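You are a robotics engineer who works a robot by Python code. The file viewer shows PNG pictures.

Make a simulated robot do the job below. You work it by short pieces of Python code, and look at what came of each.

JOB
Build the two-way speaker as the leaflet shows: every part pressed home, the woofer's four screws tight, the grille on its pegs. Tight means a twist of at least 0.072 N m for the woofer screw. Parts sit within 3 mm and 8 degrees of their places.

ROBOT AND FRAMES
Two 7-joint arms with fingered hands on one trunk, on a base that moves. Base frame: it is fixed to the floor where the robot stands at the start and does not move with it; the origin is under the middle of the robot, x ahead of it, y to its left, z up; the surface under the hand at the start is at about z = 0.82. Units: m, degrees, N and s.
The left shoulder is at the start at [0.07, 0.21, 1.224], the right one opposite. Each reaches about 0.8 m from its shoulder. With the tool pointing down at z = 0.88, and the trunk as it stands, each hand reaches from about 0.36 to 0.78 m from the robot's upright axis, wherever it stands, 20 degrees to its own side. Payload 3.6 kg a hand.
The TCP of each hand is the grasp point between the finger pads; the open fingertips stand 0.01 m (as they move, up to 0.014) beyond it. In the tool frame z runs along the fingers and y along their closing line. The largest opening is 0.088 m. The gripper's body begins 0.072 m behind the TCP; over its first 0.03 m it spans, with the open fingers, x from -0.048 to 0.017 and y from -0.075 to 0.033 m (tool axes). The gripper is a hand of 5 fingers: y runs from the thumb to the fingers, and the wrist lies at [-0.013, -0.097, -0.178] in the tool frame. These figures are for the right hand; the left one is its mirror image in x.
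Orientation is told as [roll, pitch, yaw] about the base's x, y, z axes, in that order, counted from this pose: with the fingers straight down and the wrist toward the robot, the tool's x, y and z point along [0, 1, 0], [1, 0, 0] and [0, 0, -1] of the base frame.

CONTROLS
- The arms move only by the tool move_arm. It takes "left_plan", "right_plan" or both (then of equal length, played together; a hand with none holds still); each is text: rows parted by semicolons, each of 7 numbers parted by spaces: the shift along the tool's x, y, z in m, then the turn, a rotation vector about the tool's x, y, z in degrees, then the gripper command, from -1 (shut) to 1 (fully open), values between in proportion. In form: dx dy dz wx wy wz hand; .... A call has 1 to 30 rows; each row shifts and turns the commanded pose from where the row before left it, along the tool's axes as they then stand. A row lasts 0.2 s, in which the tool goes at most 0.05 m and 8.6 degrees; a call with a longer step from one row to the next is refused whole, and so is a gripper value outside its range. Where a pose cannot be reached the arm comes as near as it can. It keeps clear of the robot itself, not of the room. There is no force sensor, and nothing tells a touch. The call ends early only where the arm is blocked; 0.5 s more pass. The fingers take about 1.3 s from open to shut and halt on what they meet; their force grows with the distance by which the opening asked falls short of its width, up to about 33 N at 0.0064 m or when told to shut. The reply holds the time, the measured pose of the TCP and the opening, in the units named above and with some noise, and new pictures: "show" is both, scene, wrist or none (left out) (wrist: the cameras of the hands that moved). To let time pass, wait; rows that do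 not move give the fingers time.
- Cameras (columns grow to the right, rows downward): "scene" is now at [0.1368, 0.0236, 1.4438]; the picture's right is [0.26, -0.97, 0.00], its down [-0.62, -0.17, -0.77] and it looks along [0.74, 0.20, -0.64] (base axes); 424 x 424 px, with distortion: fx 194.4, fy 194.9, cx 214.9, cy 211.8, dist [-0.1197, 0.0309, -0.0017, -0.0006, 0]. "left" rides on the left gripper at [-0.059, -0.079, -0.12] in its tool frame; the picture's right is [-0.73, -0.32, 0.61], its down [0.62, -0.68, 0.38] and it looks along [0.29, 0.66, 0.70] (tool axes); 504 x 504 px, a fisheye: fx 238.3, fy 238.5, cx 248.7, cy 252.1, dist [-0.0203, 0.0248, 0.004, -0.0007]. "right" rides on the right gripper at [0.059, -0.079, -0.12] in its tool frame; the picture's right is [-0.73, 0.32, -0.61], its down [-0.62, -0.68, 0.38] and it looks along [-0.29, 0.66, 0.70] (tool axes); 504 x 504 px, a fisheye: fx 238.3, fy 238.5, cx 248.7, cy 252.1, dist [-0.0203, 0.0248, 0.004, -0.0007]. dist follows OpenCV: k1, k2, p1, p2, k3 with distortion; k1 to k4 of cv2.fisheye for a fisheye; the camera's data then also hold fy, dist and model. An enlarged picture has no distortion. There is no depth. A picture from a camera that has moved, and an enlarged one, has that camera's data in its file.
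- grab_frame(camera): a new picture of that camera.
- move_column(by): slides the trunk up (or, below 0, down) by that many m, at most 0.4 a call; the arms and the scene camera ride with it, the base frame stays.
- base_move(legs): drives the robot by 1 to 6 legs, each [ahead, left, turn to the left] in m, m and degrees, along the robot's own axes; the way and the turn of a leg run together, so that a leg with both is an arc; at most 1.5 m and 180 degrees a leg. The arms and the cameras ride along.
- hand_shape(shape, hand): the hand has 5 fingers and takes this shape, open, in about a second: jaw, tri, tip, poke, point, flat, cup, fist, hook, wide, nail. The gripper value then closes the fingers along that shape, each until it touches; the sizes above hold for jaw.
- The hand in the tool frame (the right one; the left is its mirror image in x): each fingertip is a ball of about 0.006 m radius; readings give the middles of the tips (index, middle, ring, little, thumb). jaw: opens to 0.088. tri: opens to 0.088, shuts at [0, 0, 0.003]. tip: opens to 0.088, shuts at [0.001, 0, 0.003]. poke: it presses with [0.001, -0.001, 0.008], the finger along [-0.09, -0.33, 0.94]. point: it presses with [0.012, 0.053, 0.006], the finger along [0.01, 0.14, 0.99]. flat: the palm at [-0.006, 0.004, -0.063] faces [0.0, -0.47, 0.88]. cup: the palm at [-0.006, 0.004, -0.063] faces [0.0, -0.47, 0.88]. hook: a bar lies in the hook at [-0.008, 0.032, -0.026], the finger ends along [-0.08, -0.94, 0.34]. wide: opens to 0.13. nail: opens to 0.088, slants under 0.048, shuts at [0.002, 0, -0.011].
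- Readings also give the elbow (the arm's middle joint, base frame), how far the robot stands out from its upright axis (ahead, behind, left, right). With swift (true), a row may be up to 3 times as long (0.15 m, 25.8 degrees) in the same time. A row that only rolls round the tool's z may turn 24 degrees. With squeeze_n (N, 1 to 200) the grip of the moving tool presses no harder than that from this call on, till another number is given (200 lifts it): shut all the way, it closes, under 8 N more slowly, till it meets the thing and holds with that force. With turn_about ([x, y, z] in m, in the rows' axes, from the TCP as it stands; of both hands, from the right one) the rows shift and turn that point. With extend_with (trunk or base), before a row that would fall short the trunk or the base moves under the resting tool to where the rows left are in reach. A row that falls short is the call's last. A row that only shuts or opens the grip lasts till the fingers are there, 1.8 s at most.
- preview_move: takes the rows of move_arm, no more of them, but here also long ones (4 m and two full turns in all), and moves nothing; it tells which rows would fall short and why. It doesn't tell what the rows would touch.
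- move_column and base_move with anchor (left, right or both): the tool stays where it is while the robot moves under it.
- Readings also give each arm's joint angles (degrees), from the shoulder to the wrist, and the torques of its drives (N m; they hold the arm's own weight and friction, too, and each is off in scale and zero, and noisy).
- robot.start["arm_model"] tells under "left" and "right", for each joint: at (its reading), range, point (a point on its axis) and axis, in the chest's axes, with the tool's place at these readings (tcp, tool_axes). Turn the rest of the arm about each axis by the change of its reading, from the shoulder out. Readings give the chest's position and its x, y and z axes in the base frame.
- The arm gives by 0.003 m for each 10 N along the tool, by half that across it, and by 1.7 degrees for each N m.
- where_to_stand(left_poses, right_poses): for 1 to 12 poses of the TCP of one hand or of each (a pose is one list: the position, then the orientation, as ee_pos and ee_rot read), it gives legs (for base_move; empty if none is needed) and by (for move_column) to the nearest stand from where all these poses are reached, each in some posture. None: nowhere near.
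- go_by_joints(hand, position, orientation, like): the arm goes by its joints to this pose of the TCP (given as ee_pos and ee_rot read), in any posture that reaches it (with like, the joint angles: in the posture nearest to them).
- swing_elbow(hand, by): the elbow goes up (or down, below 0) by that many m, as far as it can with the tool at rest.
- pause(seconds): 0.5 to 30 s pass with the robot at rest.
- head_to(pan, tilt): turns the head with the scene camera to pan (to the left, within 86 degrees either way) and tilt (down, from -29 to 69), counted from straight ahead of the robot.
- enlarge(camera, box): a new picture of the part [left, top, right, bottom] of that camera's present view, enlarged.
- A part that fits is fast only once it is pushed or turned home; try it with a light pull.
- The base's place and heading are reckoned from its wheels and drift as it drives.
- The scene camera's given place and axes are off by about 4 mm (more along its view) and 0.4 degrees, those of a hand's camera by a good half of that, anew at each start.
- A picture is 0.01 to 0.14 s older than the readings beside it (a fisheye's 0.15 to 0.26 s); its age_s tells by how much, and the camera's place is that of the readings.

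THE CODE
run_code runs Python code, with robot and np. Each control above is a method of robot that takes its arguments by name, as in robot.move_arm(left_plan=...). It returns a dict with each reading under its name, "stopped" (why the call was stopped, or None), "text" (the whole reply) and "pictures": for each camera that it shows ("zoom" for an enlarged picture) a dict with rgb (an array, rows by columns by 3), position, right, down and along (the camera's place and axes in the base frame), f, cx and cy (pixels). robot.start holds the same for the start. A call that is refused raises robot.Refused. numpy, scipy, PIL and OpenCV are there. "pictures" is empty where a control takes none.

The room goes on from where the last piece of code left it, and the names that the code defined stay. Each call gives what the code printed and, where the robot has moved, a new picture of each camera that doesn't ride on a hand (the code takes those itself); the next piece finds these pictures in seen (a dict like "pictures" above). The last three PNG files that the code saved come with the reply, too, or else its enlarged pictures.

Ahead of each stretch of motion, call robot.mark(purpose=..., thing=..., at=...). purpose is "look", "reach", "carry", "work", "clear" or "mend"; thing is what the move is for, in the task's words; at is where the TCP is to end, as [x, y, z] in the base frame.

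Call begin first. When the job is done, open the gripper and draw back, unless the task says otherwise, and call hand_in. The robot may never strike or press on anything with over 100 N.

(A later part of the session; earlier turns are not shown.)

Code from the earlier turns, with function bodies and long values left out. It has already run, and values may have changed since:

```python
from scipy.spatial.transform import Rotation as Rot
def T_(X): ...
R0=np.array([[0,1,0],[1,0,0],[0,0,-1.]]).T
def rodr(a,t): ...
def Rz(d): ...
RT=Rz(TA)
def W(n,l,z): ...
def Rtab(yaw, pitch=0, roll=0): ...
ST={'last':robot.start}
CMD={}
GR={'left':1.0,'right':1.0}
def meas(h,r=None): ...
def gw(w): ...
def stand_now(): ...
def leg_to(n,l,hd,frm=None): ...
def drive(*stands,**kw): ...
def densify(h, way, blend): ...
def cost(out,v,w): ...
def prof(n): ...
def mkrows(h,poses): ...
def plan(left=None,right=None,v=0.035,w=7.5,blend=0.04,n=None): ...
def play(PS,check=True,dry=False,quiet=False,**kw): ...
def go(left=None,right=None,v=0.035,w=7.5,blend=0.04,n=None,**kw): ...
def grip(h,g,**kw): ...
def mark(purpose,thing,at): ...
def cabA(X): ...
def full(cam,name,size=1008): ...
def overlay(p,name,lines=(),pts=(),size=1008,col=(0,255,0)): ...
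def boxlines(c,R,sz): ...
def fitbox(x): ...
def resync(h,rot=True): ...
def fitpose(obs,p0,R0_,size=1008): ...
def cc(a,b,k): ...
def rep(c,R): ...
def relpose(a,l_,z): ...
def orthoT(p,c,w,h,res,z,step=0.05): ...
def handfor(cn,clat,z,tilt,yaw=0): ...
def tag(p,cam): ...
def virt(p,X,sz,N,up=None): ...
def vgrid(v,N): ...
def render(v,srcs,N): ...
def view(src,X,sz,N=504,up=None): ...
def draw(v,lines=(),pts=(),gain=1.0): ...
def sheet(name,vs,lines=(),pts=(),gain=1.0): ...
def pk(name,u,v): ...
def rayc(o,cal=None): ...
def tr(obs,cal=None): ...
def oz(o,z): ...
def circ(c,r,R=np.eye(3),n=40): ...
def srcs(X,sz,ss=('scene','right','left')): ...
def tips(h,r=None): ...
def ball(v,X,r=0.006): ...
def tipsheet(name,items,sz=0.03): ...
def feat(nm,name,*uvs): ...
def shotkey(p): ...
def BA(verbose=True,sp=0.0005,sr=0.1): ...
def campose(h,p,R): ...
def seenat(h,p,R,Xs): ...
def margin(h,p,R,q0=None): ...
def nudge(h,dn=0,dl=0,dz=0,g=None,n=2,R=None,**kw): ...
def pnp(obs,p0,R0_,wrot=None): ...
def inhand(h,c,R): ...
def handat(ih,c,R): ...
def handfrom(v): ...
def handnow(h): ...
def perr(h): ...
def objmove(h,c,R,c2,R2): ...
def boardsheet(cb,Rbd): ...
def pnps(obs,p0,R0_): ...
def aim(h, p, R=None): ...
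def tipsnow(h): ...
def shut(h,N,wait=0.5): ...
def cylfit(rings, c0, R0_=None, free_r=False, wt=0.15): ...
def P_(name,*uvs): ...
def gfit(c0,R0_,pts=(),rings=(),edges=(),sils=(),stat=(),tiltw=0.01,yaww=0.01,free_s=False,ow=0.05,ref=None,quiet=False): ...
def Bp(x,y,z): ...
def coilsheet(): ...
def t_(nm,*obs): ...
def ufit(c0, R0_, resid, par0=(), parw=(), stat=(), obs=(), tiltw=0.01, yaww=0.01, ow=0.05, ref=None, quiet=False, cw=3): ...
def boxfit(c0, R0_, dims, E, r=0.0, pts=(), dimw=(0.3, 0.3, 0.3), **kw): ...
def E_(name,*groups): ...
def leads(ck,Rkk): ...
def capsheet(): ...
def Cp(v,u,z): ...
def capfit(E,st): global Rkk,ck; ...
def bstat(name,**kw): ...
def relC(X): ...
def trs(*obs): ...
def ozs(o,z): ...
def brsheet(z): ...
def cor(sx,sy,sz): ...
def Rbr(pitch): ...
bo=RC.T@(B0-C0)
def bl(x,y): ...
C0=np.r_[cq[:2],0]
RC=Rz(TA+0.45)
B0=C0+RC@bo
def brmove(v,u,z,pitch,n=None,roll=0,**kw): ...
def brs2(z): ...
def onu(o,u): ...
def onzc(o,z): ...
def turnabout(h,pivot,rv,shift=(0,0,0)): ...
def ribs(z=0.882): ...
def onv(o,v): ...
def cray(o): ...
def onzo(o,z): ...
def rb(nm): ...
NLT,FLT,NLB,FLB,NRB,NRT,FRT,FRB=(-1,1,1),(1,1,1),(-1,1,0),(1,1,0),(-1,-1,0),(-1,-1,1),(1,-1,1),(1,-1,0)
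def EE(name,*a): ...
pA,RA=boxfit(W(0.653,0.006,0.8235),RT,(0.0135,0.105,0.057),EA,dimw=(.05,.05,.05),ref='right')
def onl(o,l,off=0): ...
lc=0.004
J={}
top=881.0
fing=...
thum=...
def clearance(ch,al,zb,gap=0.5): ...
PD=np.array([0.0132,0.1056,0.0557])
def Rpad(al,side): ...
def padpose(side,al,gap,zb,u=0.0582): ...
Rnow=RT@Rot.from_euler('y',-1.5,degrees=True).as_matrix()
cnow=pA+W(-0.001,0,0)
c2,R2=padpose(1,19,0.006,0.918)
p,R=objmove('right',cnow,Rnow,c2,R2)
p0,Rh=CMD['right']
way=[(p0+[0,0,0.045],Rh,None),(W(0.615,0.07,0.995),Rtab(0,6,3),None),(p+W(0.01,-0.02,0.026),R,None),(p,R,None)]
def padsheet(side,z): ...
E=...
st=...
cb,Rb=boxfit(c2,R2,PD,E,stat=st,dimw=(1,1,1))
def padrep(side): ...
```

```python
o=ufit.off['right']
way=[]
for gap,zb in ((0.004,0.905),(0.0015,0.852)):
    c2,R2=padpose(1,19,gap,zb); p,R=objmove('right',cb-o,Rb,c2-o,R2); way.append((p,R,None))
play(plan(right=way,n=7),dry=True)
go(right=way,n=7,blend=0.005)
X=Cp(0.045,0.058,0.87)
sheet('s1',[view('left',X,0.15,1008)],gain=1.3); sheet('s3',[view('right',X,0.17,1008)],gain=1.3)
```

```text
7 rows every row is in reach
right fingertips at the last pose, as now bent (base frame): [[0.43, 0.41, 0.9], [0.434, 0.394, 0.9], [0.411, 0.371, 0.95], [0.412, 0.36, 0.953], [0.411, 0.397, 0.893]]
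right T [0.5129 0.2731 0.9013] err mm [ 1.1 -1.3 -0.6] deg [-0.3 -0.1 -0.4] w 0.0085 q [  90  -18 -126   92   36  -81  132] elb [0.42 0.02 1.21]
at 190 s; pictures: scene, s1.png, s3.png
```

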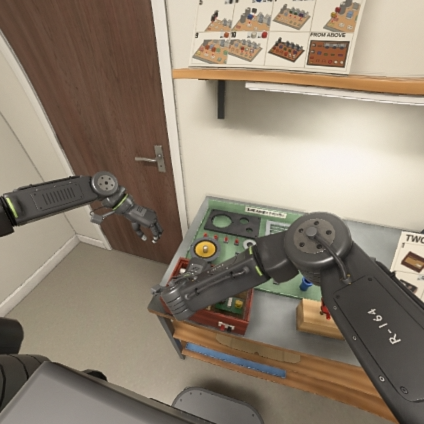

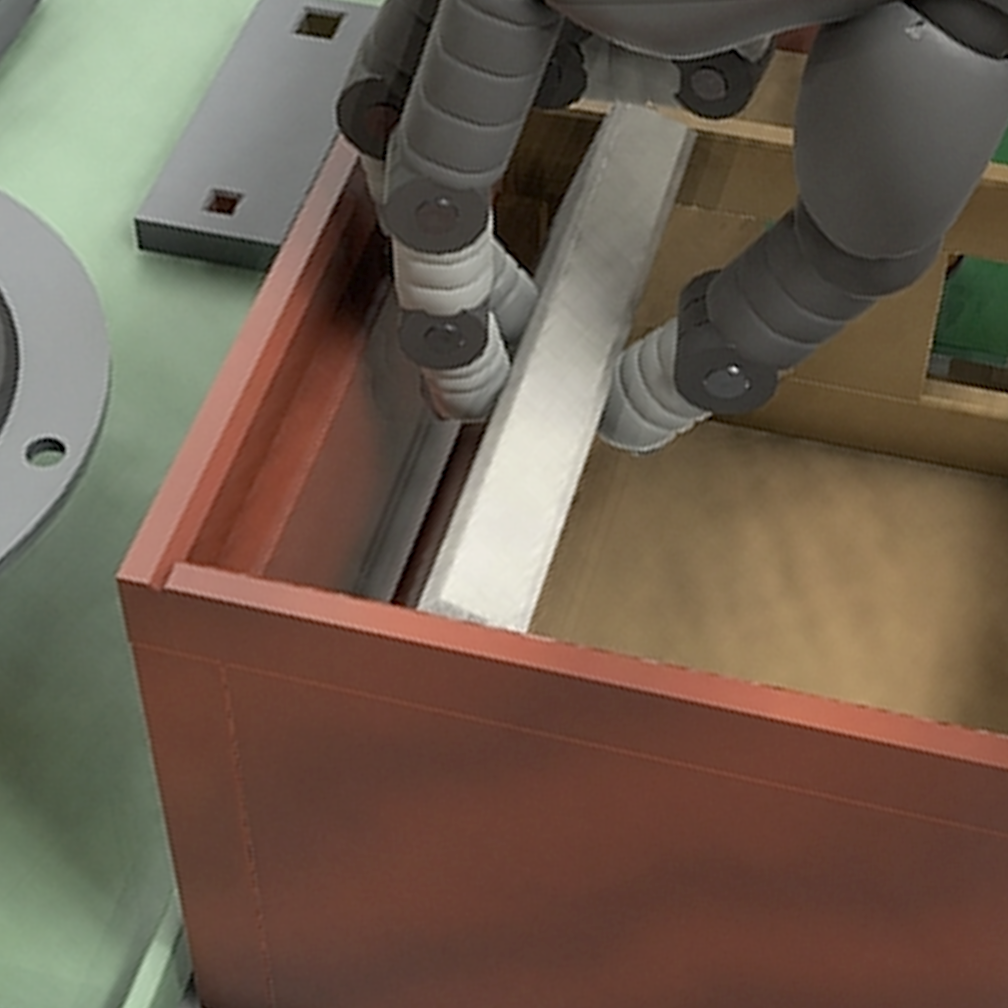

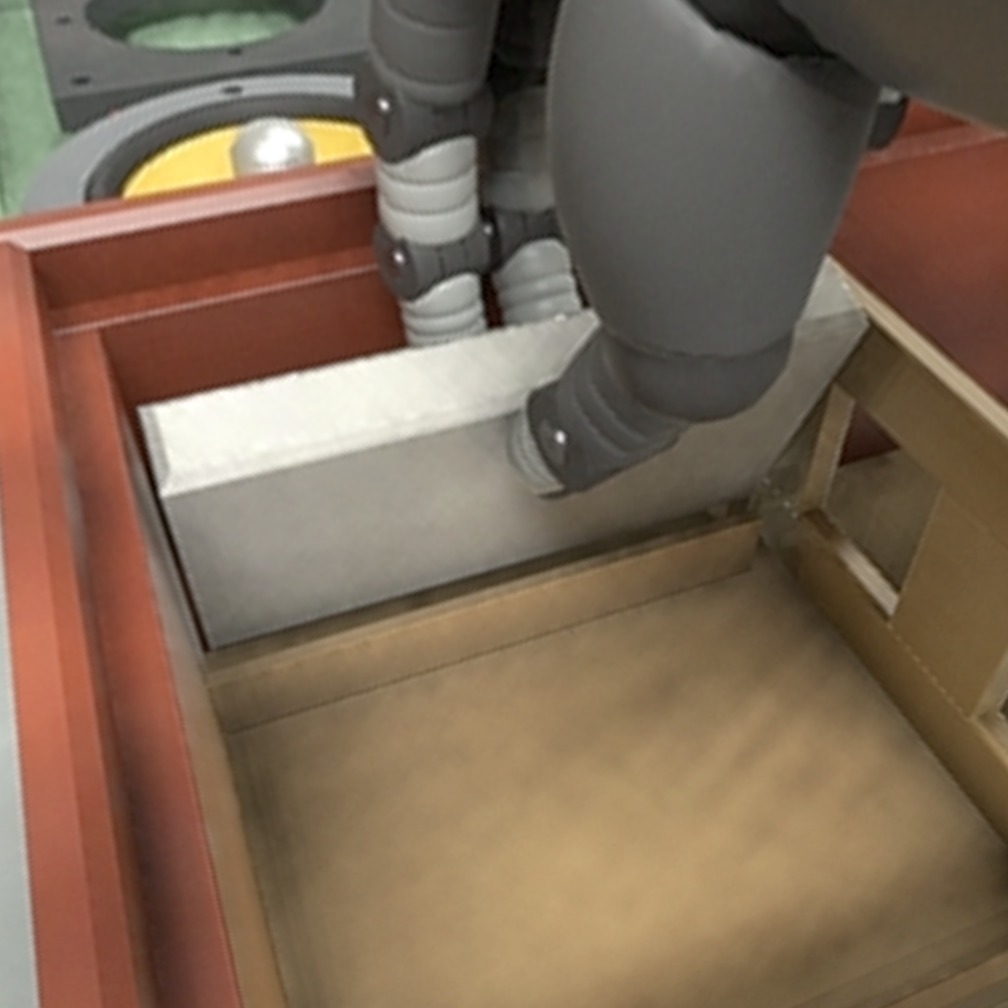

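```python
E=EE('s1',(FLT,(418,606)),(NRT,(697,133)),((-1,None,1),(530,630)),((1,None,1),(500,400)))+EE('s3',(FLT,(137,408)),(NLT,(162,498)),(NLB,(212,650)),(NRB,(752,495)),(NRT,(868,320)))
st=[(pk('s1',117,578),Cp(.07475,.1255,.919)),(pk('s3',100,328),Cp(.063,.1135,.907)),(pk('s3',226,735),Cp(.043,.1135,.8305)),(pk('s3',753,569),Cp(.0433,.0042,.8305))]
cb,Rb=boxfit(c2,R2,PD,E,stat=st,dimw=(2,2,2),ow=0.2); print(ufit.res.round(1)); padrep(1)
sheet('s1',[view('right',Cp(.05,.105,.847),0.04),view('right',Cp(.05,.01,.847),0.04),view('left',Cp(.058,.03,.85),0.05),view('left',Cp(.058,.06,.905),0.05)],gain=1.8)
```

```text
centre [0.5264 0.2757 0.8516] rpy [  0.17 -18.9    0.15] par [ 13.36 105.59  55.66] rms 0.22 max 0.48 {'left': [0.4, 2.1, 0.9], 'right': [-0.8, 1.3, -0.4]}
[-0.4  0.2 -0.3  0.1 -0.2  0.2 -0.3  0.1 -0.  -0.2 -0.1  0.2  0.1  0.3  0.  -0.1 -0.   0.   0.3 -0.1 -0.1 -0.2 -0.   0.1  0.   0.1  0.4 -0.2  0.5 -0.4  0.1
 -0.3 -0.2  0.2 -0.2]
outer-left-bottom [ 60.1 111.3 853.8]
outer-right-bottom [ 59.7   5.7 853.5]
inner-left-bottom [ 47.6 111.4 849.6]
inner-right-bottom [ 47.2   5.8 849.3]
at 190 s; pictures: s1.png
```

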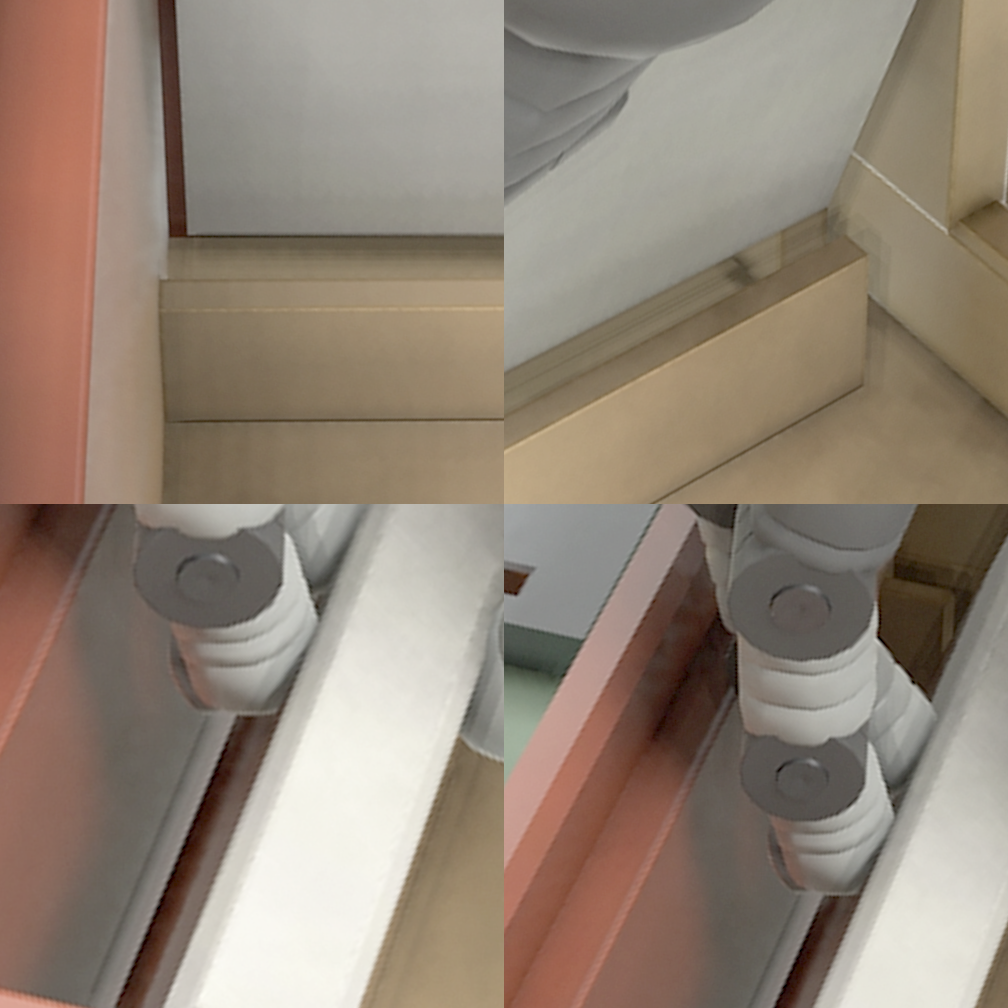

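```python
o=ufit.off['right']; way=[]
for al,gap,zb in ((19,0.001,0.851),(18,0.0008,0.843)):
    c2,R2=padpose(1,al,gap,zb); p,R=objmove('right',cb-o,Rb,c2-o,R2); way.append((p,R,None))
go(right=way,n=5,blend=0.002)
X=Cp(0.045,0.058,0.87)
sheet('s1',[view('left',X,0.15,1008)],gain=1.3); sheet('s3',[view('right',X,0.17,1008)],gain=1.3)
```

```text
right T [0.5135 0.2736 0.8925] err mm [-1.4 -0.5  1. ] deg [-0.2 -0.6 -0. ] w 0.0087 q [  86  -17 -125   90   32  -81  128] elb [0.42 0.01 1.19]
at 191 s; pictures: scene, s1.png, s3.png
```

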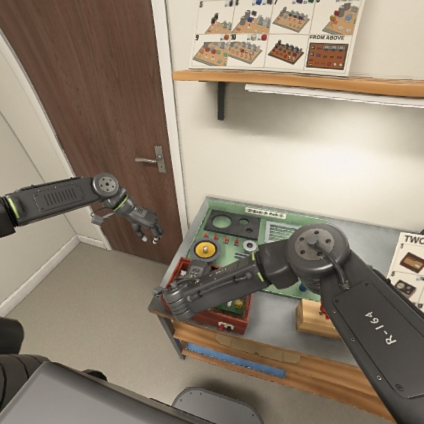

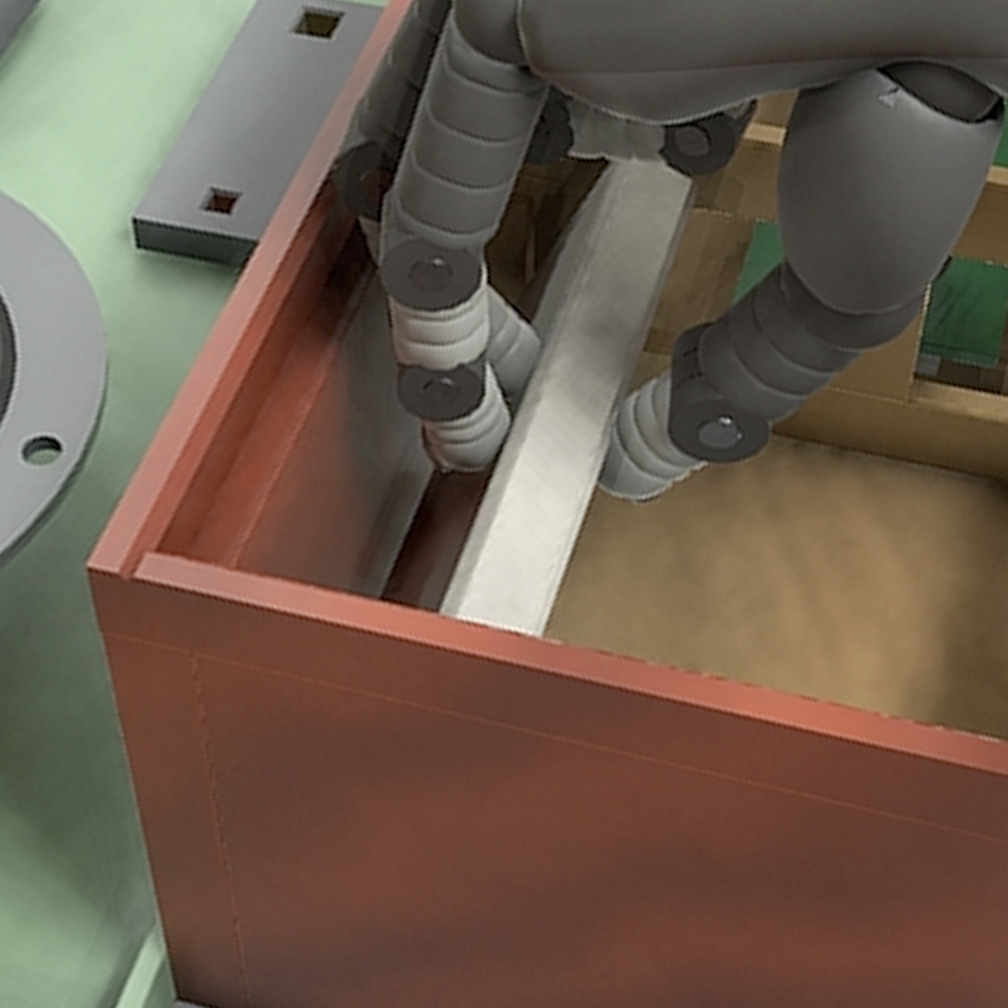

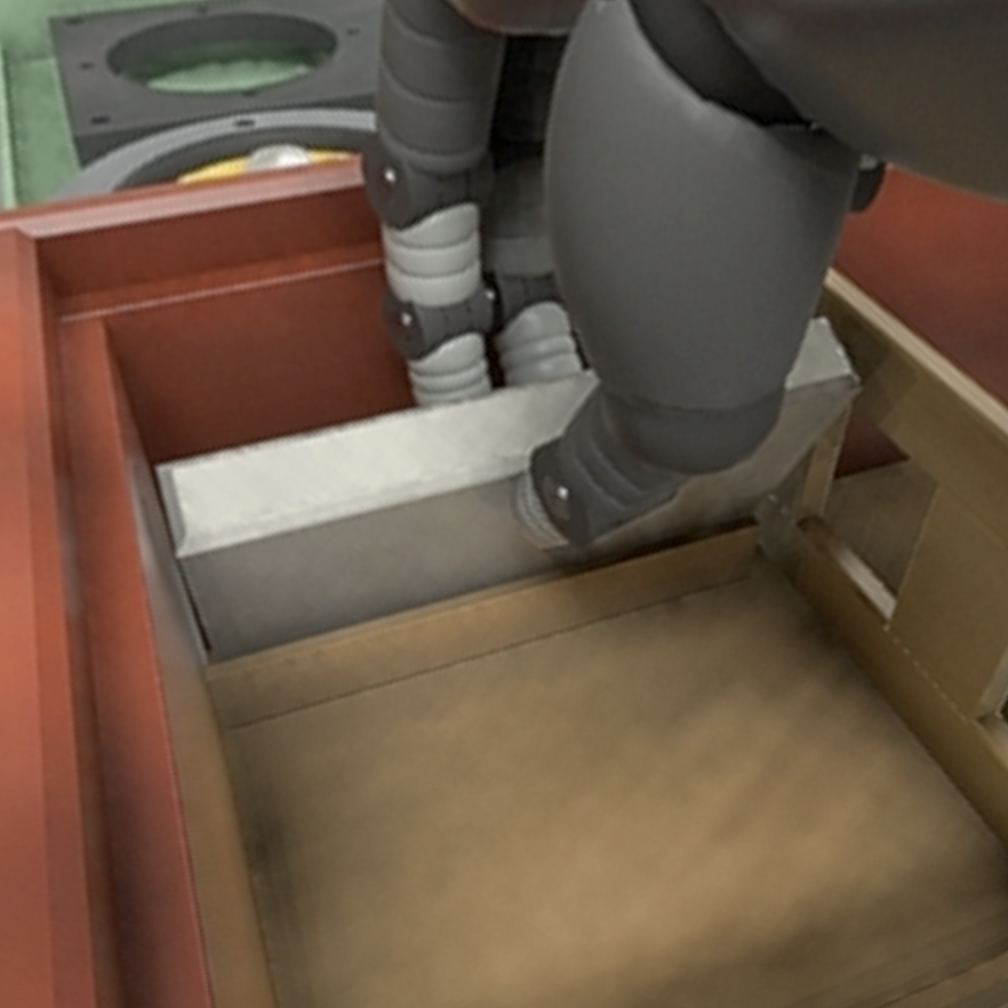

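```python
print(onzo(pk('s1',88,566),.919),onzo(pk('s3',104,320),.907),onzo(pk('s3',225,730),.8305),onzo(pk('s3',752,573),.8305))
sheet('s2',[view('left',Cp(.065,.05,.92),0.05),view('right',Cp(.065,.05,.92),0.06),view('left',Cp(0,-0.11,.91),0.2),view('scene',Cp(0,-0.1,.9),0.2)],gain=1.8)
```

```text
[ 78.4 124.8 919. ] [ 61.7 113.2 907. ] [ 45.4 112.8 830.5] [ 44.6   3.2 830.5]
at 191 s; pictures: s2.png
```

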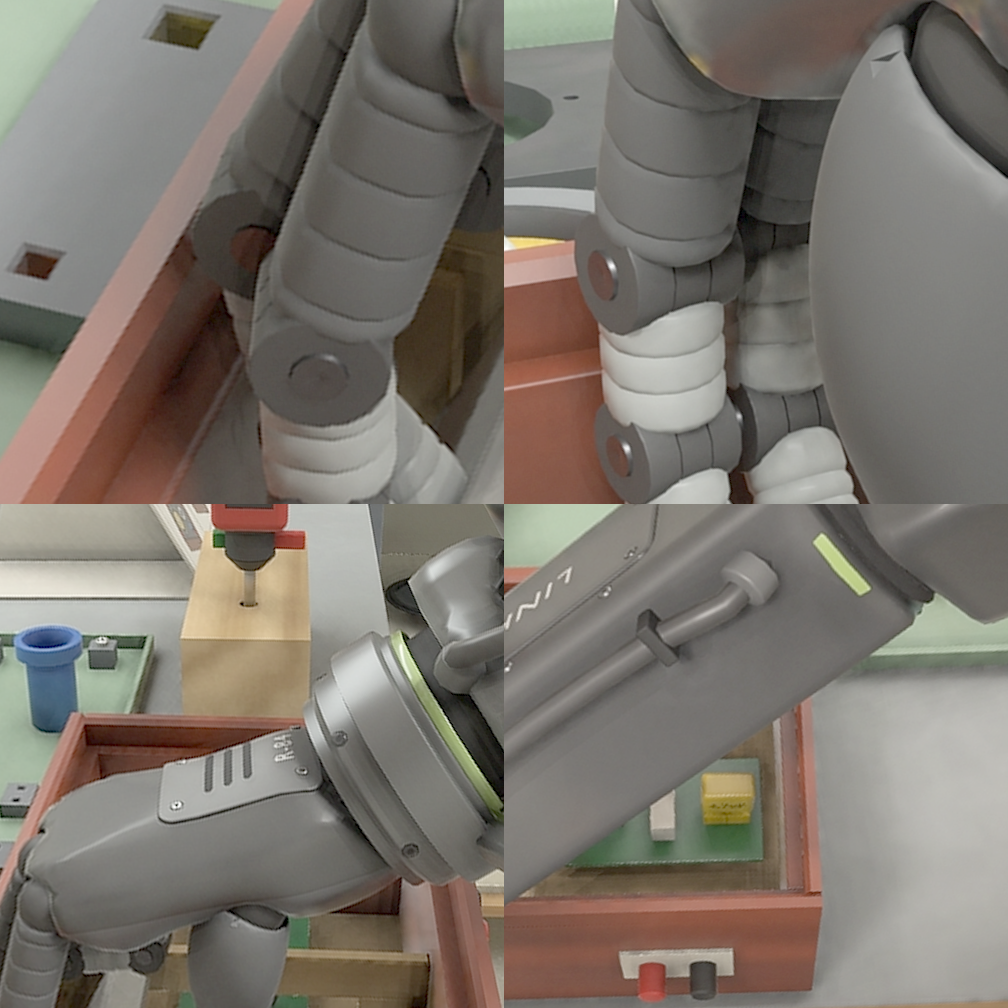

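```python
off_prev=dict(ufit.off)
print(onzo(pk('s2',72,714),.919))
ufit.off['scene']=np.zeros(3)
print(onzo(pk('s2',763,862),.842),onzo(pk('s2',760,759),.842),onzo(pk('s2',823,907),.919))
sheet('s4',[view('left',Cp(.075,.1255,.919),0.04),view('left',Cp(.075,-.1255,.919),0.06),view('left',Cp(-.075,.1255,.919),0.04),view('left',Cp(.075,.1255,.82),0.05)],gain=1.4)
```

```text
[  74.1 -124.7  919. ]
[ -25.1 -105.3  842. ] [  23.5 -106.5  842. ] [ -75.4 -123.8  919. ]
at 191 s; pictures: s4.png
```

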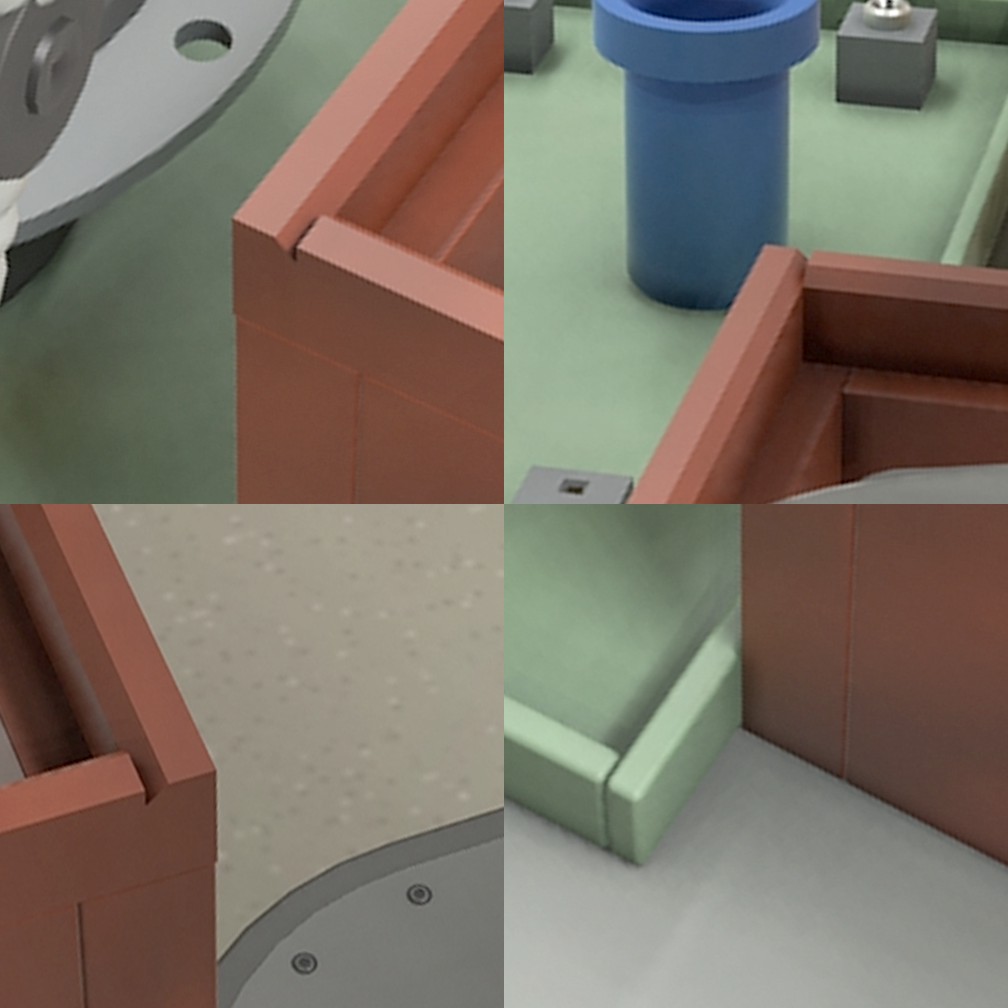

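```python
print(onzo(pk('s4',233,218),.919),onzo(pk('s4',765,245),.919),onzo(pk('s4',216,770),.919))
def setcab(dv,du,dyaw):
    global C0,RC,B0
    C0=C0+RC@np.array([dv,du,0]); RC=Rz(dyaw)@RC; B0=C0+RC@bo
setcab(0.0016,0,-0.95)
E=EE('s1',(NRT,(697,178)),((-1,None,1),(543,634)),((1,None,1),(441,613)),((1,None,0),(385,596)),((1,None,0),(432,474)))+EE('s3',(FLT,(157,467)),(NLT,(180,557)),((-1,1,None),(213,650)),(NRT,(861,385)))
st=[(pk('s1',88,566),Cp(.07475,.1255,.919)),(pk('s3',104,320),Cp(.063,.1135,.907)),(pk('s3',225,730),Cp(.043,.1135,.8305)),(pk('s3',752,573),Cp(.0433,.0042,.8305))]
cb,Rb=boxfit(c2,R2,PD,E,stat=st,dimw=(2,2,2),ow=0.2); print(ufit.res.round(1)); padrep(1)
print([relC(x+ufit.off['right']) for x in tipsnow('right')])
```

```text
[ 78.6 124.8 919. ] [  74.6 -126.2  919. ] [-71.8 127.6 919. ]
centre [0.5303 0.2747 0.8433] rpy [ -0.34 -24.1    0.06] par [ 13.29 105.67  55.7 ] rms 0.38 max 0.92 {'left': [0.3, 1.1, -0.1], 'right': [0.1, 1.0, 0.6]}
[-0.2  0.1 -0.2  0.   0.2 -0.2  0.2 -0.  -0.1 -0.1  0.2  0.1  0.2 -0.2  0.3  0.2  0.2  0.5 -0.   0.3  0.7 -0.5  0.9 -0.4  0.1 -0.3 -0.7  0.5 -0.9]
outer-left-bottom [ 60.7 111.3 845.7]
outer-right-bottom [ 61.4   5.7 846.2]
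inner-left-bottom [ 48.6 111.1 840.3]
inner-right-bottom [ 49.4   5.5 840.9]
[array([ 44.1,  68.6, 892.3]), array([ 45.2,  52.4, 890.8]), array([ 19.1,  35.9, 942.3]), array([ 17.6,  25.4, 945.6]), array([ 24.4,  58.8, 884.8])]
at 191 s; pictures: none, as the robot has not moved
```

```python
sheet('s1',[view('left',Cp(-0.04,0.06,0.95),0.22,1008)],gain=1.3)
```

```text
at 191 s; pictures: s1.png
```

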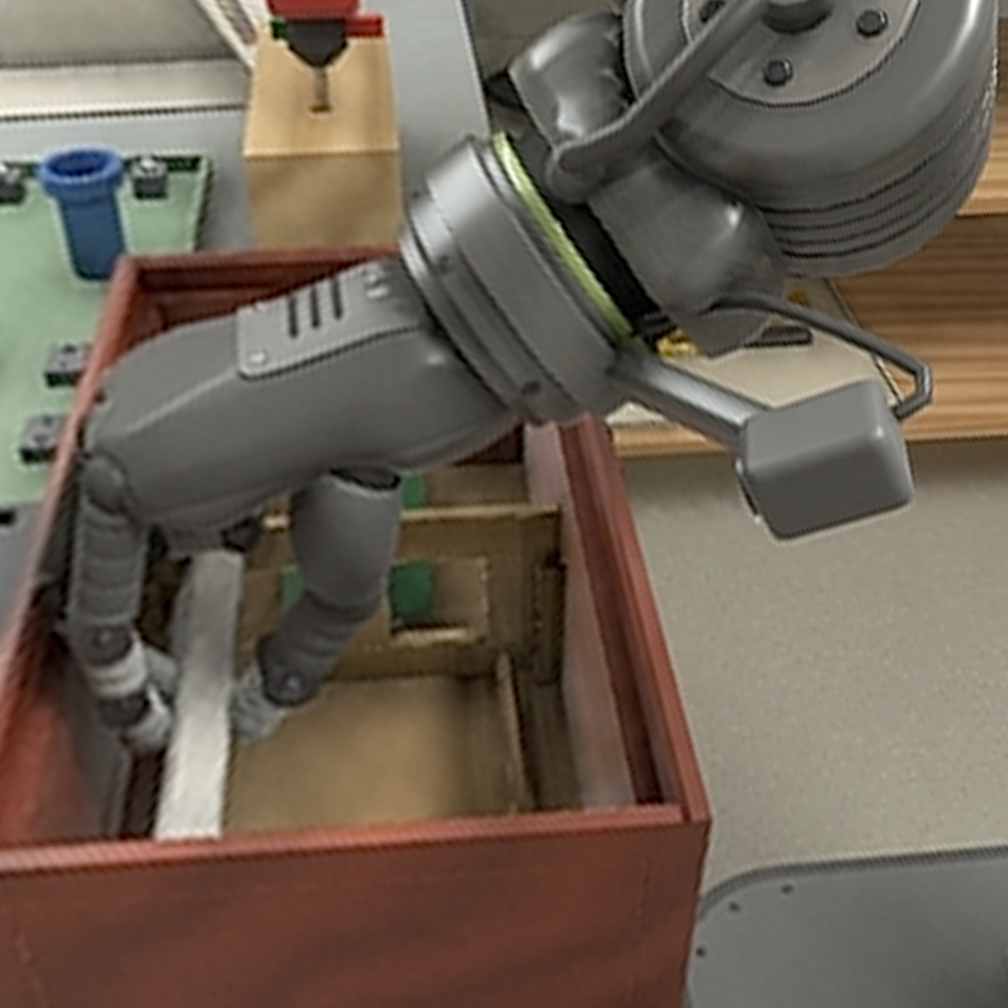

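```python
ph,Rh=handnow('right')
for nm,uv,u in (('flange low',(570,421),.05),('flange low2',(535,420),.05),('palm',(440,462),.055),('thumb base',(400,500),.058),('cam low',(782,540),.125),('cam low2',(915,500),.125),('wrist',(810,275),.05)):
    P=onu(pk('s1',*uv),u); X=Cp(*(P/1000)); t=Rh.T@(X-ph)
    out=[]
    for pt in (31,36):
        Q=Cp(0.040,0.058,0.889)+Rtab(0,pt,3)@t; out.append(relC(Q))
    print(nm,P.round(0),(t*1000).round(0),out)
```

```text
flange low [-56.  50. 964.] [  1. -67. -97.] [array([-67.7,  52.8, 937.6]), array([-71.5,  52.8, 928. ])]
flange low2 [-48.  50. 964.] [  0. -60. -96.] [array([-60.4,  52.4, 940.1]), array([-64.5,  52.4, 931.1])]
palm [-27.  55. 958.] [  4. -41. -83.] [array([-38.2,  56.5, 938.9]), array([-42.2,  56.5, 931.9])]
thumb base [-18.  58. 951.] [  6. -35. -73.] [array([-27.5,  59.2, 933.8]), array([-31.1,  59.1, 927.7])]
cam low [-80. 125. 991.] [  78.  -78. -125.] [array([-94. , 128.5, 959.7]), array([-99.6, 128.5, 947.8])]
cam low2 [-100.  125.  997.] [  80.  -95. -138.] [array([-115.6,  129.4,  961.5]), array([-121.3,  129.3,  947.8])]
wrist [-104.   50.  997.] [   6. -103. -144.] [array([-122.6,   54.7,  958.9]), array([-128. ,   54.6,  944.4])]
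at 191 s; pictures: none, as the robot has not moved
```

```python
p0,Rc_=CMD['right']; piv=p0+Rc_@np.array([0,-0.003,0.003])
print(Rot.from_matrix(RT.T@Rc_@R0.T).as_euler('xyz',degrees=True).round(1))
way=[turnabout('right',piv,[0,-9,0],(0.002,0,0))+(None,),turnabout('right',piv,[0,-13.5,0],(0.0062,0,-0.001))+(None,)]
mark('work','damping pad',way[-1][0])
go(right=way,n=6,blend=0.002,squeeze_n=3)
X=Cp(0.045,0.058,0.87)
sheet('s1',[view('left',X,0.15,1008)],gain=1.3); sheet('s3',[view('right',X,0.17,1008)],gain=1.3)
```

```text
[  2.8 -17.2   2.8]
right hand would fall short: row 4 (row 4: joint 2, 6 at its end (1 is at the shoulder); short by 0.001 m and 4.0 degrees; the last pose is in reach with the trunk moved by 0.1 m; with extend_with the robot looks for a place from which the rows are in reach)
right fingertips at the last pose, as now bent (base frame): [[0.436, 0.411, 0.891], [0.441, 0.396, 0.89], [0.409, 0.37, 0.934], [0.41, 0.36, 0.937], [0.421, 0.398, 0.879]]
Traceback (most recent call last):
  File "code148", line 5, in <module>
    go(right=way,n=6,blend=0.002,squeeze_n=3)
    ~~^^^^^^^^^^^^^^^^^^^^^^^^^^^^^^^^^^^^^^^
  File "code14", line 86, in go
    def go(left=None,right=None,v=0.035,w=7.5,blend=0.04,n=None,**kw): return play(plan(left,right,v,w,blend,n),**kw)
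                                                                              ~~~~^^^^^^^^^^^^^^^^^^^^^^^^^^^^^^^^^^^
  File "code14", line 79, in play
    if 'every row is in reach' not in pv['text']: print(pv['text']); raise RuntimeError('not in reach')
                                                                     ^^^^^^^^^^^^^^^^^^^^^^^^^^^^^^^^^^
RuntimeError: not in reach
at 191 s; pictures: scene
```

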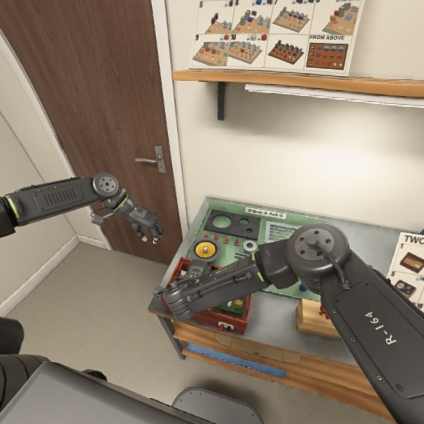

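```python
def rotlocal(pR,piv,pitch,roll,yaw,shift):
    p,R=pR; D=Rot.from_rotvec(RC@np.radians([0,-pitch,0])).as_matrix(); R1=D@R
    D=Rot.from_rotvec(R1[:,1]*np.radians(roll)).as_matrix()@D
    D=Rot.from_rotvec(-(D@R)[:,2]*np.radians(yaw)).as_matrix()@D
    return (piv+D@(p-piv)+RC@np.array(shift,float),D@R,None)
for roll,yaw in ((4,0),(8,0),(12,0),(0,5),(5,5),(0,-5)):
    way=[rotlocal(CMD['right'],piv,9,roll*.67,yaw*.67,(0.002,0,0)),rotlocal(CMD['right'],piv,13.5,roll,yaw,(0.0062,0,-0.001))]
    print(roll,yaw,Rot.from_matrix(RT.T@way[1][1]@R0.T).as_euler('xyz',degrees=True).round(1),end=' '); play(plan(right=way,n=6,blend=0.002),dry=True)
```

```text
4 0 [  6.  -30.6   3.1] 6 rows every row is in reach
right fingertips at the last pose, as now bent (base frame): [[0.436, 0.411, 0.891], [0.441, 0.396, 0.889], [0.411, 0.366, 0.933], [0.412, 0.356, 0.935], [0.421, 0.398, 0.879]]
8 0 [ 10.  -30.6   3.1] 6 rows every row is in reach
right fingertips at the last pose, as now bent (base frame): [[0.436, 0.411, 0.892], [0.441, 0.396, 0.889], [0.413, 0.363, 0.931], [0.415, 0.353, 0.932], [0.421, 0.398, 0.879]]
12 0 [ 14.  -30.6   3.1] 6 rows every row is in reach
right fingertips at the last pose, as now bent (base frame): [[0.435, 0.411, 0.892], [0.441, 0.396, 0.888], [0.416, 0.36, 0.929], [0.417, 0.349, 0.93], [0.421, 0.398, 0.879]]
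0 5 [ -1.  -30.7   8.9] 6 rows every row is in reach
right fingertips at the last pose, as now bent (base frame): [[0.435, 0.412, 0.89], [0.441, 0.397, 0.89], [0.411, 0.37, 0.935], [0.412, 0.36, 0.938], [0.421, 0.397, 0.879]]
5 5 [  4.  -31.1   8.9] 6 rows every row is in reach
right fingertips at the last pose, as now bent (base frame): [[0.435, 0.412, 0.891], [0.441, 0.397, 0.89], [0.413, 0.366, 0.933], [0.415, 0.356, 0.936], [0.421, 0.397, 0.879]]
0 -5 [  4.9 -30.3  -2.7] 6 rows right hand would fall short: row 4 (row 4: joint 2, 6 at its end (1 is at the shoulder); short by 0.001 m and 3.0 degrees; the last pose is in reach with the trunk moved by -0.3 m; with extend_with the robot looks for a place from which the rows are in reach)
right fingertips at the last pose, as now bent (base frame): [[0.437, 0.411, 0.891], [0.44, 0.395, 0.889], [0.408, 0.37, 0.933], [0.407, 0.359, 0.936], [0.42, 0.399, 0.879]]
at 191 s; pictures: scene
```

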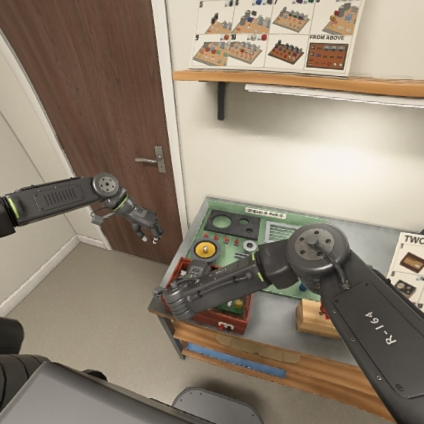

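```python
way=[rotlocal(CMD['right'],piv,9,2.7,0,(0.002,0,0)),rotlocal(CMD['right'],piv,13.5,4,0,(0.0062,0,-0.001))]
go(right=way,n=6,blend=0.002,squeeze_n=3)
X=Cp(0.045,0.058,0.87)
sheet('s1',[view('left',X,0.15,1008)],gain=1.3); sheet('s3',[view('right',X,0.17,1008)],gain=1.3)
```

```text
right T [0.5167 0.2734 0.8912] err mm [-3.6 -0.5  0.4] deg [-0.9  4.2  0.2] w 0.0087 q [  91  -24 -136   91   30  -81  143] elb [0.41 0.04 1.22]
at 193 s; pictures: scene, s1.png, s3.png
```

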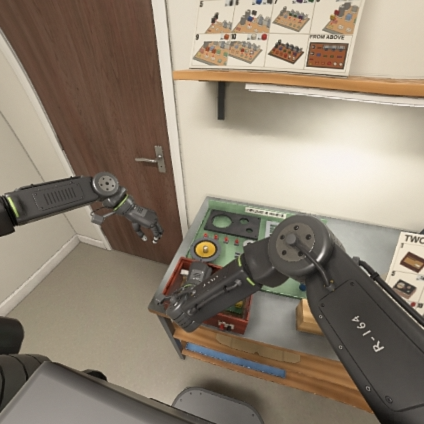

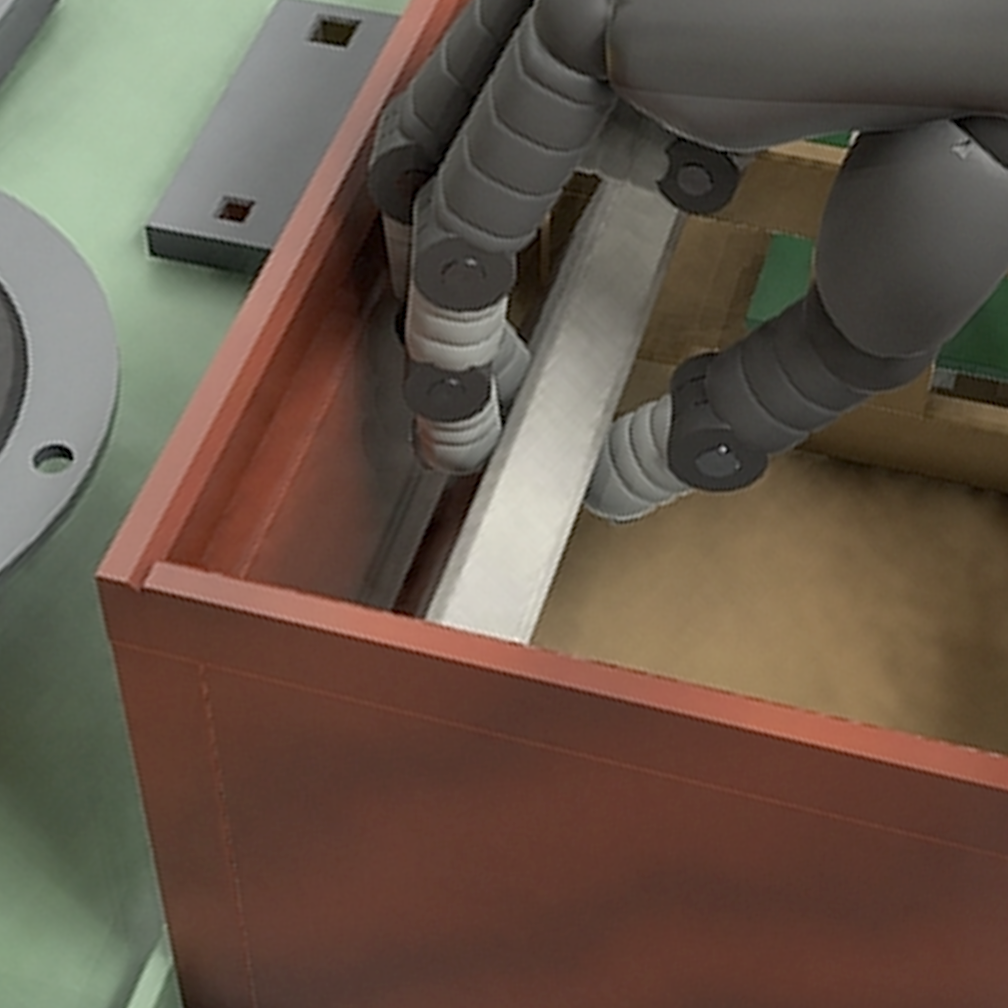

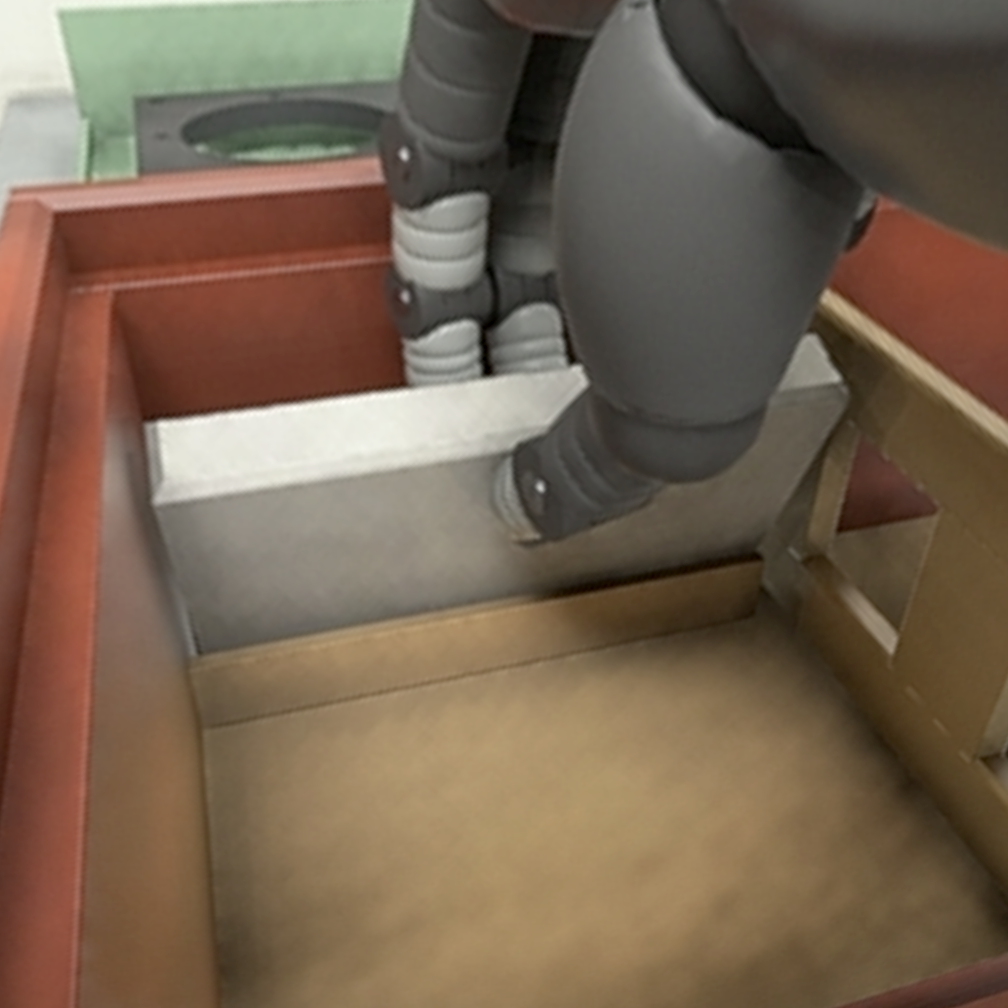

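```python
E=EE('s1',((-1,None,1),(531,643)),((-1,None,1),(680,225)),((1,None,1),(425,619)),((1,None,0),(393,609)),((1,None,0),(447,478)))+EE('s3',(FLT,(143,424)),(NLT,(153,505)),((-1,1,None),(198,655)),(NRT,(849,391)))
st=[(pk('s1',97,575),Cp(.07475,.1255,.919)),(pk('s3',109,290),Cp(.063,.1135,.907)),(pk('s3',206,728),Cp(.043,.1135,.8305)),(pk('s3',755,616),Cp(.0433,.0042,.8305)),(pk('s3',10,190),Cp(.07475,.1255,.919))]
cb,Rb=boxfit(c2,R2,PD,E,stat=st,dimw=(2,2,2),ow=0.2); print(ufit.res.round(1)); padrep(1)
print([relC(x+ufit.off['right']) for x in tipsnow('right')]); print(ST['last']['text'])
```

```text
centre [0.5309 0.2746 0.8407] rpy [  0.03 -21.12   0.03] par [ 13.37 105.7   55.7 ] rms 0.28 max 0.57 {'left': [-0.5, 0.9, 1.1], 'right': [-1.6, -0.3, 0.2]}
[-0.1  0.   0.5  0.   0.1 -0.  -0.  -0.1  0.2  0.2  0.4 -0.6  0.1  0.5 -0.2  0.4  0.2  0.2  0.3 -0.2  0.4 -0.6  0.3 -0.4 -0.3 -0.2 -0.2  0.  -0.   0. ]
outer-left-bottom [ 61.3 111.2 843.1]
outer-right-bottom [ 62.3   5.6 843. ]
inner-left-bottom [ 48.9 111.1 838.3]
inner-right-bottom [ 49.9   5.5 838.3]
[array([ 47.6,  67.4, 891.4]), array([ 47.5,  52.7, 889.6]), array([ 15. ,  31.6, 932.9]), array([ 13.8,  22. , 935.5]), array([ 26.9,  57.9, 881.1])]
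time_s: 192.6
left_ee_pos: [0.4023, 0.5531, 1.0003]
left_ee_rot: [0.2, -0.5, -62.9]
left_width: 0.0188
left_shape: tri
left_fingertips: [[-0.0069, 0.0161, 0.0039], [0.0068, 0.0163, 0.0031], [0.0215, -0.0063, -0.0455], [0.0297, -0.0083, -0.0511], [-0.0002, -0.0171, 0.0029]]
left_joint angles: [101.3, 72.7, -113.7, 95.5, 128.0, -59.6, -70.5]
left_joint torques: [8.63, -2.35, 6.32, -0.72, 0.54, 0.08, 0.02]
left_elbow: [0.084, 0.6455, 1.2411]
right_ee_pos: [0.4269, 0.3993, 0.8912]
right_ee_rot: [5.2, -26.4, 18.9]
right_width: 0.0087
right_shape: tri
right_fingertips: [[0.0076, 0.0074, 0.0034], [-0.0071, 0.0056, 0.0032], [-0.0209, -0.0057, -0.0521], [-0.03, -0.0063, -0.0561], [-0.0003, -0.0162, 0.0025]]
right_joint angles: [91.3, -23.5, -135.7, 91.0, 30.0, -81.3, 143.0]
right_joint torques: [12.16, 5.81, 0.3, -4.64, -0.39, -1.12, 0.05]
right_elbow: [0.3851, 0.1436, 1.2163]
right joints allow a turn about the tool's z of: [0.0, -190.0]
trunk travel left (down, up): [-0.768, 0.172]
robot x, y, heading: [0.0364, 0.1202, 15.9]
stands out: [0.523, 0.267, 0.563, 0.278]
chest position: [0.0355, 0.1193, 1.2308]
chest axes: [[0.963, 0.2696, 0.0004], [-0.2696, 0.963, -0.0019], [-0.0009, 0.0017, 1.0]]
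head pan, tilt: [15.1, 39.7]
at 193 s; pictures: none, as the robot has not moved
```

```python
for pt in (28,32):
  for roll in (6,10,14,18):
    for yaw in (0,3):
        print(pt,roll,yaw,margin('right',W(0.520,0.274,0.890),Rtab(yaw,pt,roll)))
```

```text
28 6 0 (array([  90.,  -21., -135.,   90.,   29.,  -79.,  142.]), np.float64(0.0212), array([0.41, 0.03, 1.21]))
28 6 3 (array([  90.,  -21., -135.,   91.,   27.,  -79.,  143.]), np.float64(0.0136), array([0.41, 0.03, 1.21]))
28 10 0 (array([  91.,  -21., -136.,   91.,   26.,  -79.,  147.]), np.float64(0.0136), array([0.41, 0.03, 1.21]))
28 10 3 (array([  91.,  -21., -137.,   92.,   24.,  -79.,  147.]), np.float64(0.0061), array([0.41, 0.03, 1.21]))
28 14 0 (array([  91.,  -21., -138.,   93.,   23.,  -79.,  152.]), np.float64(0.0071), array([0.41, 0.03, 1.21]))
28 14 3 (array([  91.,  -20., -138.,   94.,   20.,  -79.,  152.]), np.float64(0.0008), array([0.42, 0.02, 1.21]))
28 18 0 (array([  91.,  -21., -140.,   94.,   20.,  -79.,  157.]), np.float64(0.0015), array([0.41, 0.03, 1.22]))
28 18 3 (array([  87.,  -15., -135.,   95.,   12.,  -79.,  150.]), np.float64(0.001), array([ 0.42, -0.  ,  1.19]))
32 6 0 (array([  90.,  -21., -136.,   90.,   26.,  -79.,  144.]), np.float64(0.0342), array([0.41, 0.03, 1.21]))
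32 6 3 (array([  90.,  -21., -137.,   91.,   24.,  -79.,  144.]), np.float64(0.0267), array([0.41, 0.03, 1.21]))
32 10 0 (array([  90.,  -21., -138.,   91.,   24.,  -79.,  148.]), np.float64(0.0269), array([0.41, 0.03, 1.21]))
32 10 3 (array([  91.,  -21., -138.,   92.,   22.,  -79.,  148.]), np.float64(0.0195), array([0.41, 0.03, 1.21]))
32 14 0 (array([  91.,  -21., -139.,   92.,   21.,  -79.,  153.]), np.float64(0.0206), array([0.41, 0.03, 1.21]))
32 14 3 (array([  91.,  -21., -140.,   93.,   18.,  -79.,  153.]), np.float64(0.0132), array([0.41, 0.03, 1.21]))
32 18 0 (array([  91.,  -21., -141.,   93.,   18.,  -79.,  158.]), np.float64(0.0151), array([0.41, 0.03, 1.21]))
32 18 3 (array([  91.,  -21., -142.,   94.,   15.,  -79.,  158.]), np.float64(0.0079), array([0.41, 0.03, 1.21]))
at 193 s; pictures: none, as the robot has not moved
```

```python
pv=robot.preview_move(right_plan='0 0 0 0 0 0 -1'); print(pv['text']); print({k:v for k,v in pv.items() if k not in('text','pictures')})
```

```text
every row is in reach
right fingertips at the last pose, as now bent (base frame): [[0.438, 0.41, 0.891], [0.44, 0.396, 0.889], [0.415, 0.368, 0.932], [0.416, 0.358, 0.935], [0.42, 0.397, 0.88]]
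{'stopped': None, 'every row is in reach': '', 'right fingertips at the last pose, as now bent (base frame)': [[0.438, 0.41, 0.891], [0.44, 0.396, 0.889], [0.415, 0.368, 0.932], [0.416, 0.358, 0.935], [0.42, 0.397, 0.88]]}
at 193 s; pictures: scene
```

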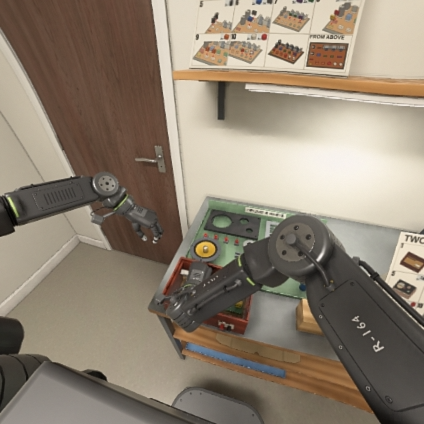

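```python
ft=np.array(ST['last']['right_fingertips']); P=np.array(pv['right fingertips at the last pose, as now bent (base frame)'])
for nm,(p,R) in (('cmd',CMD['right']),('meas',meas('right'))): print(nm,((p+ft@R.T-P)*1000).round(1).tolist())
def truecmd(h):
    # probe with long preview rows to read the commanded orientation
    key=h+' fingertips at the last pose, as now bent (base frame)'; ft=np.array(ST['last'][h+'_fingertips']); A=[];B=[]
    for d in ([0,0,0],[.1,0,0],[-.1,0,0],[0,.1,0],[0,-.1,0],[0,0,.05],[0,0,-.15],[.03,.02,-.07],[-.04,.03,-.02]):
        pv=robot.preview_move(**{h+'_plan':'%f %f %f 0 0 0 %f'%(*d,GR[h])})
        if key in pv: A+=list(ft+d); B+=list(np.array(pv[key]))
    A=np.array(A);B=np.array(B); r,_=Rot.align_vectors(B-B.mean(0),A-A.mean(0)); R=r.as_matrix(); p=B.mean(0)-R@A.mean(0)
    return p,R,np.abs(p+A@R.T-B).max()
p,R,e=truecmd('right'); print(T_(p),Rot.from_matrix(RT.T@R@R0.T).as_euler('xyz',degrees=True).round(2),e); print(T_(CMD['right'][0]))
```

```text
cmd [[-3.0, 0.6, 1.4], [-1.2, 0.5, 1.3], [-5.2, -1.7, -1.3], [-5.2, -1.3, -2.0], [-1.8, -0.3, 0.4]]
meas [[-6.2, -0.7, 1.1], [-4.5, -0.9, 1.3], [-5.7, -1.7, 1.4], [-5.5, -1.3, 1.0], [-5.7, -2.1, 1.7]]
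[0.5224 0.2732 0.8898] [  5.08 -26.79   3.35] 0.0009864183539367577
[0.5202 0.2739 0.8908]
at 193 s; pictures: scene
```

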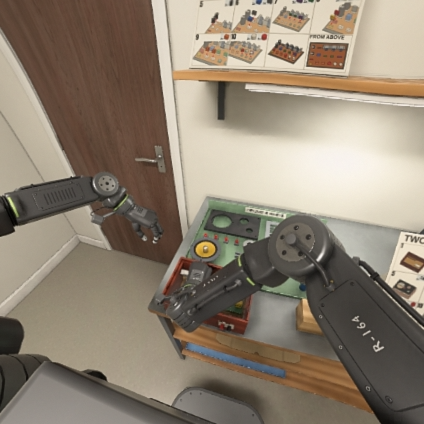

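```python
CMD['right']=(p,R)
sheet('s2',[view('left',Cp(.065,.05,.92),0.05),view('left',Cp(.055,.06,.895),0.05),view('left',Cp(.078,.135,.825),0.04),view('scene',Cp(.075,-0.12,.83),0.08)],gain=1.8)
print(onzo(pk('s4',640,865),.82),onzo(pk('s4',743,727),.82))
```

```text
[ 74.1 143.8 820. ] [ 73.7 125.2 820. ]
at 193 s; pictures: s2.png
```

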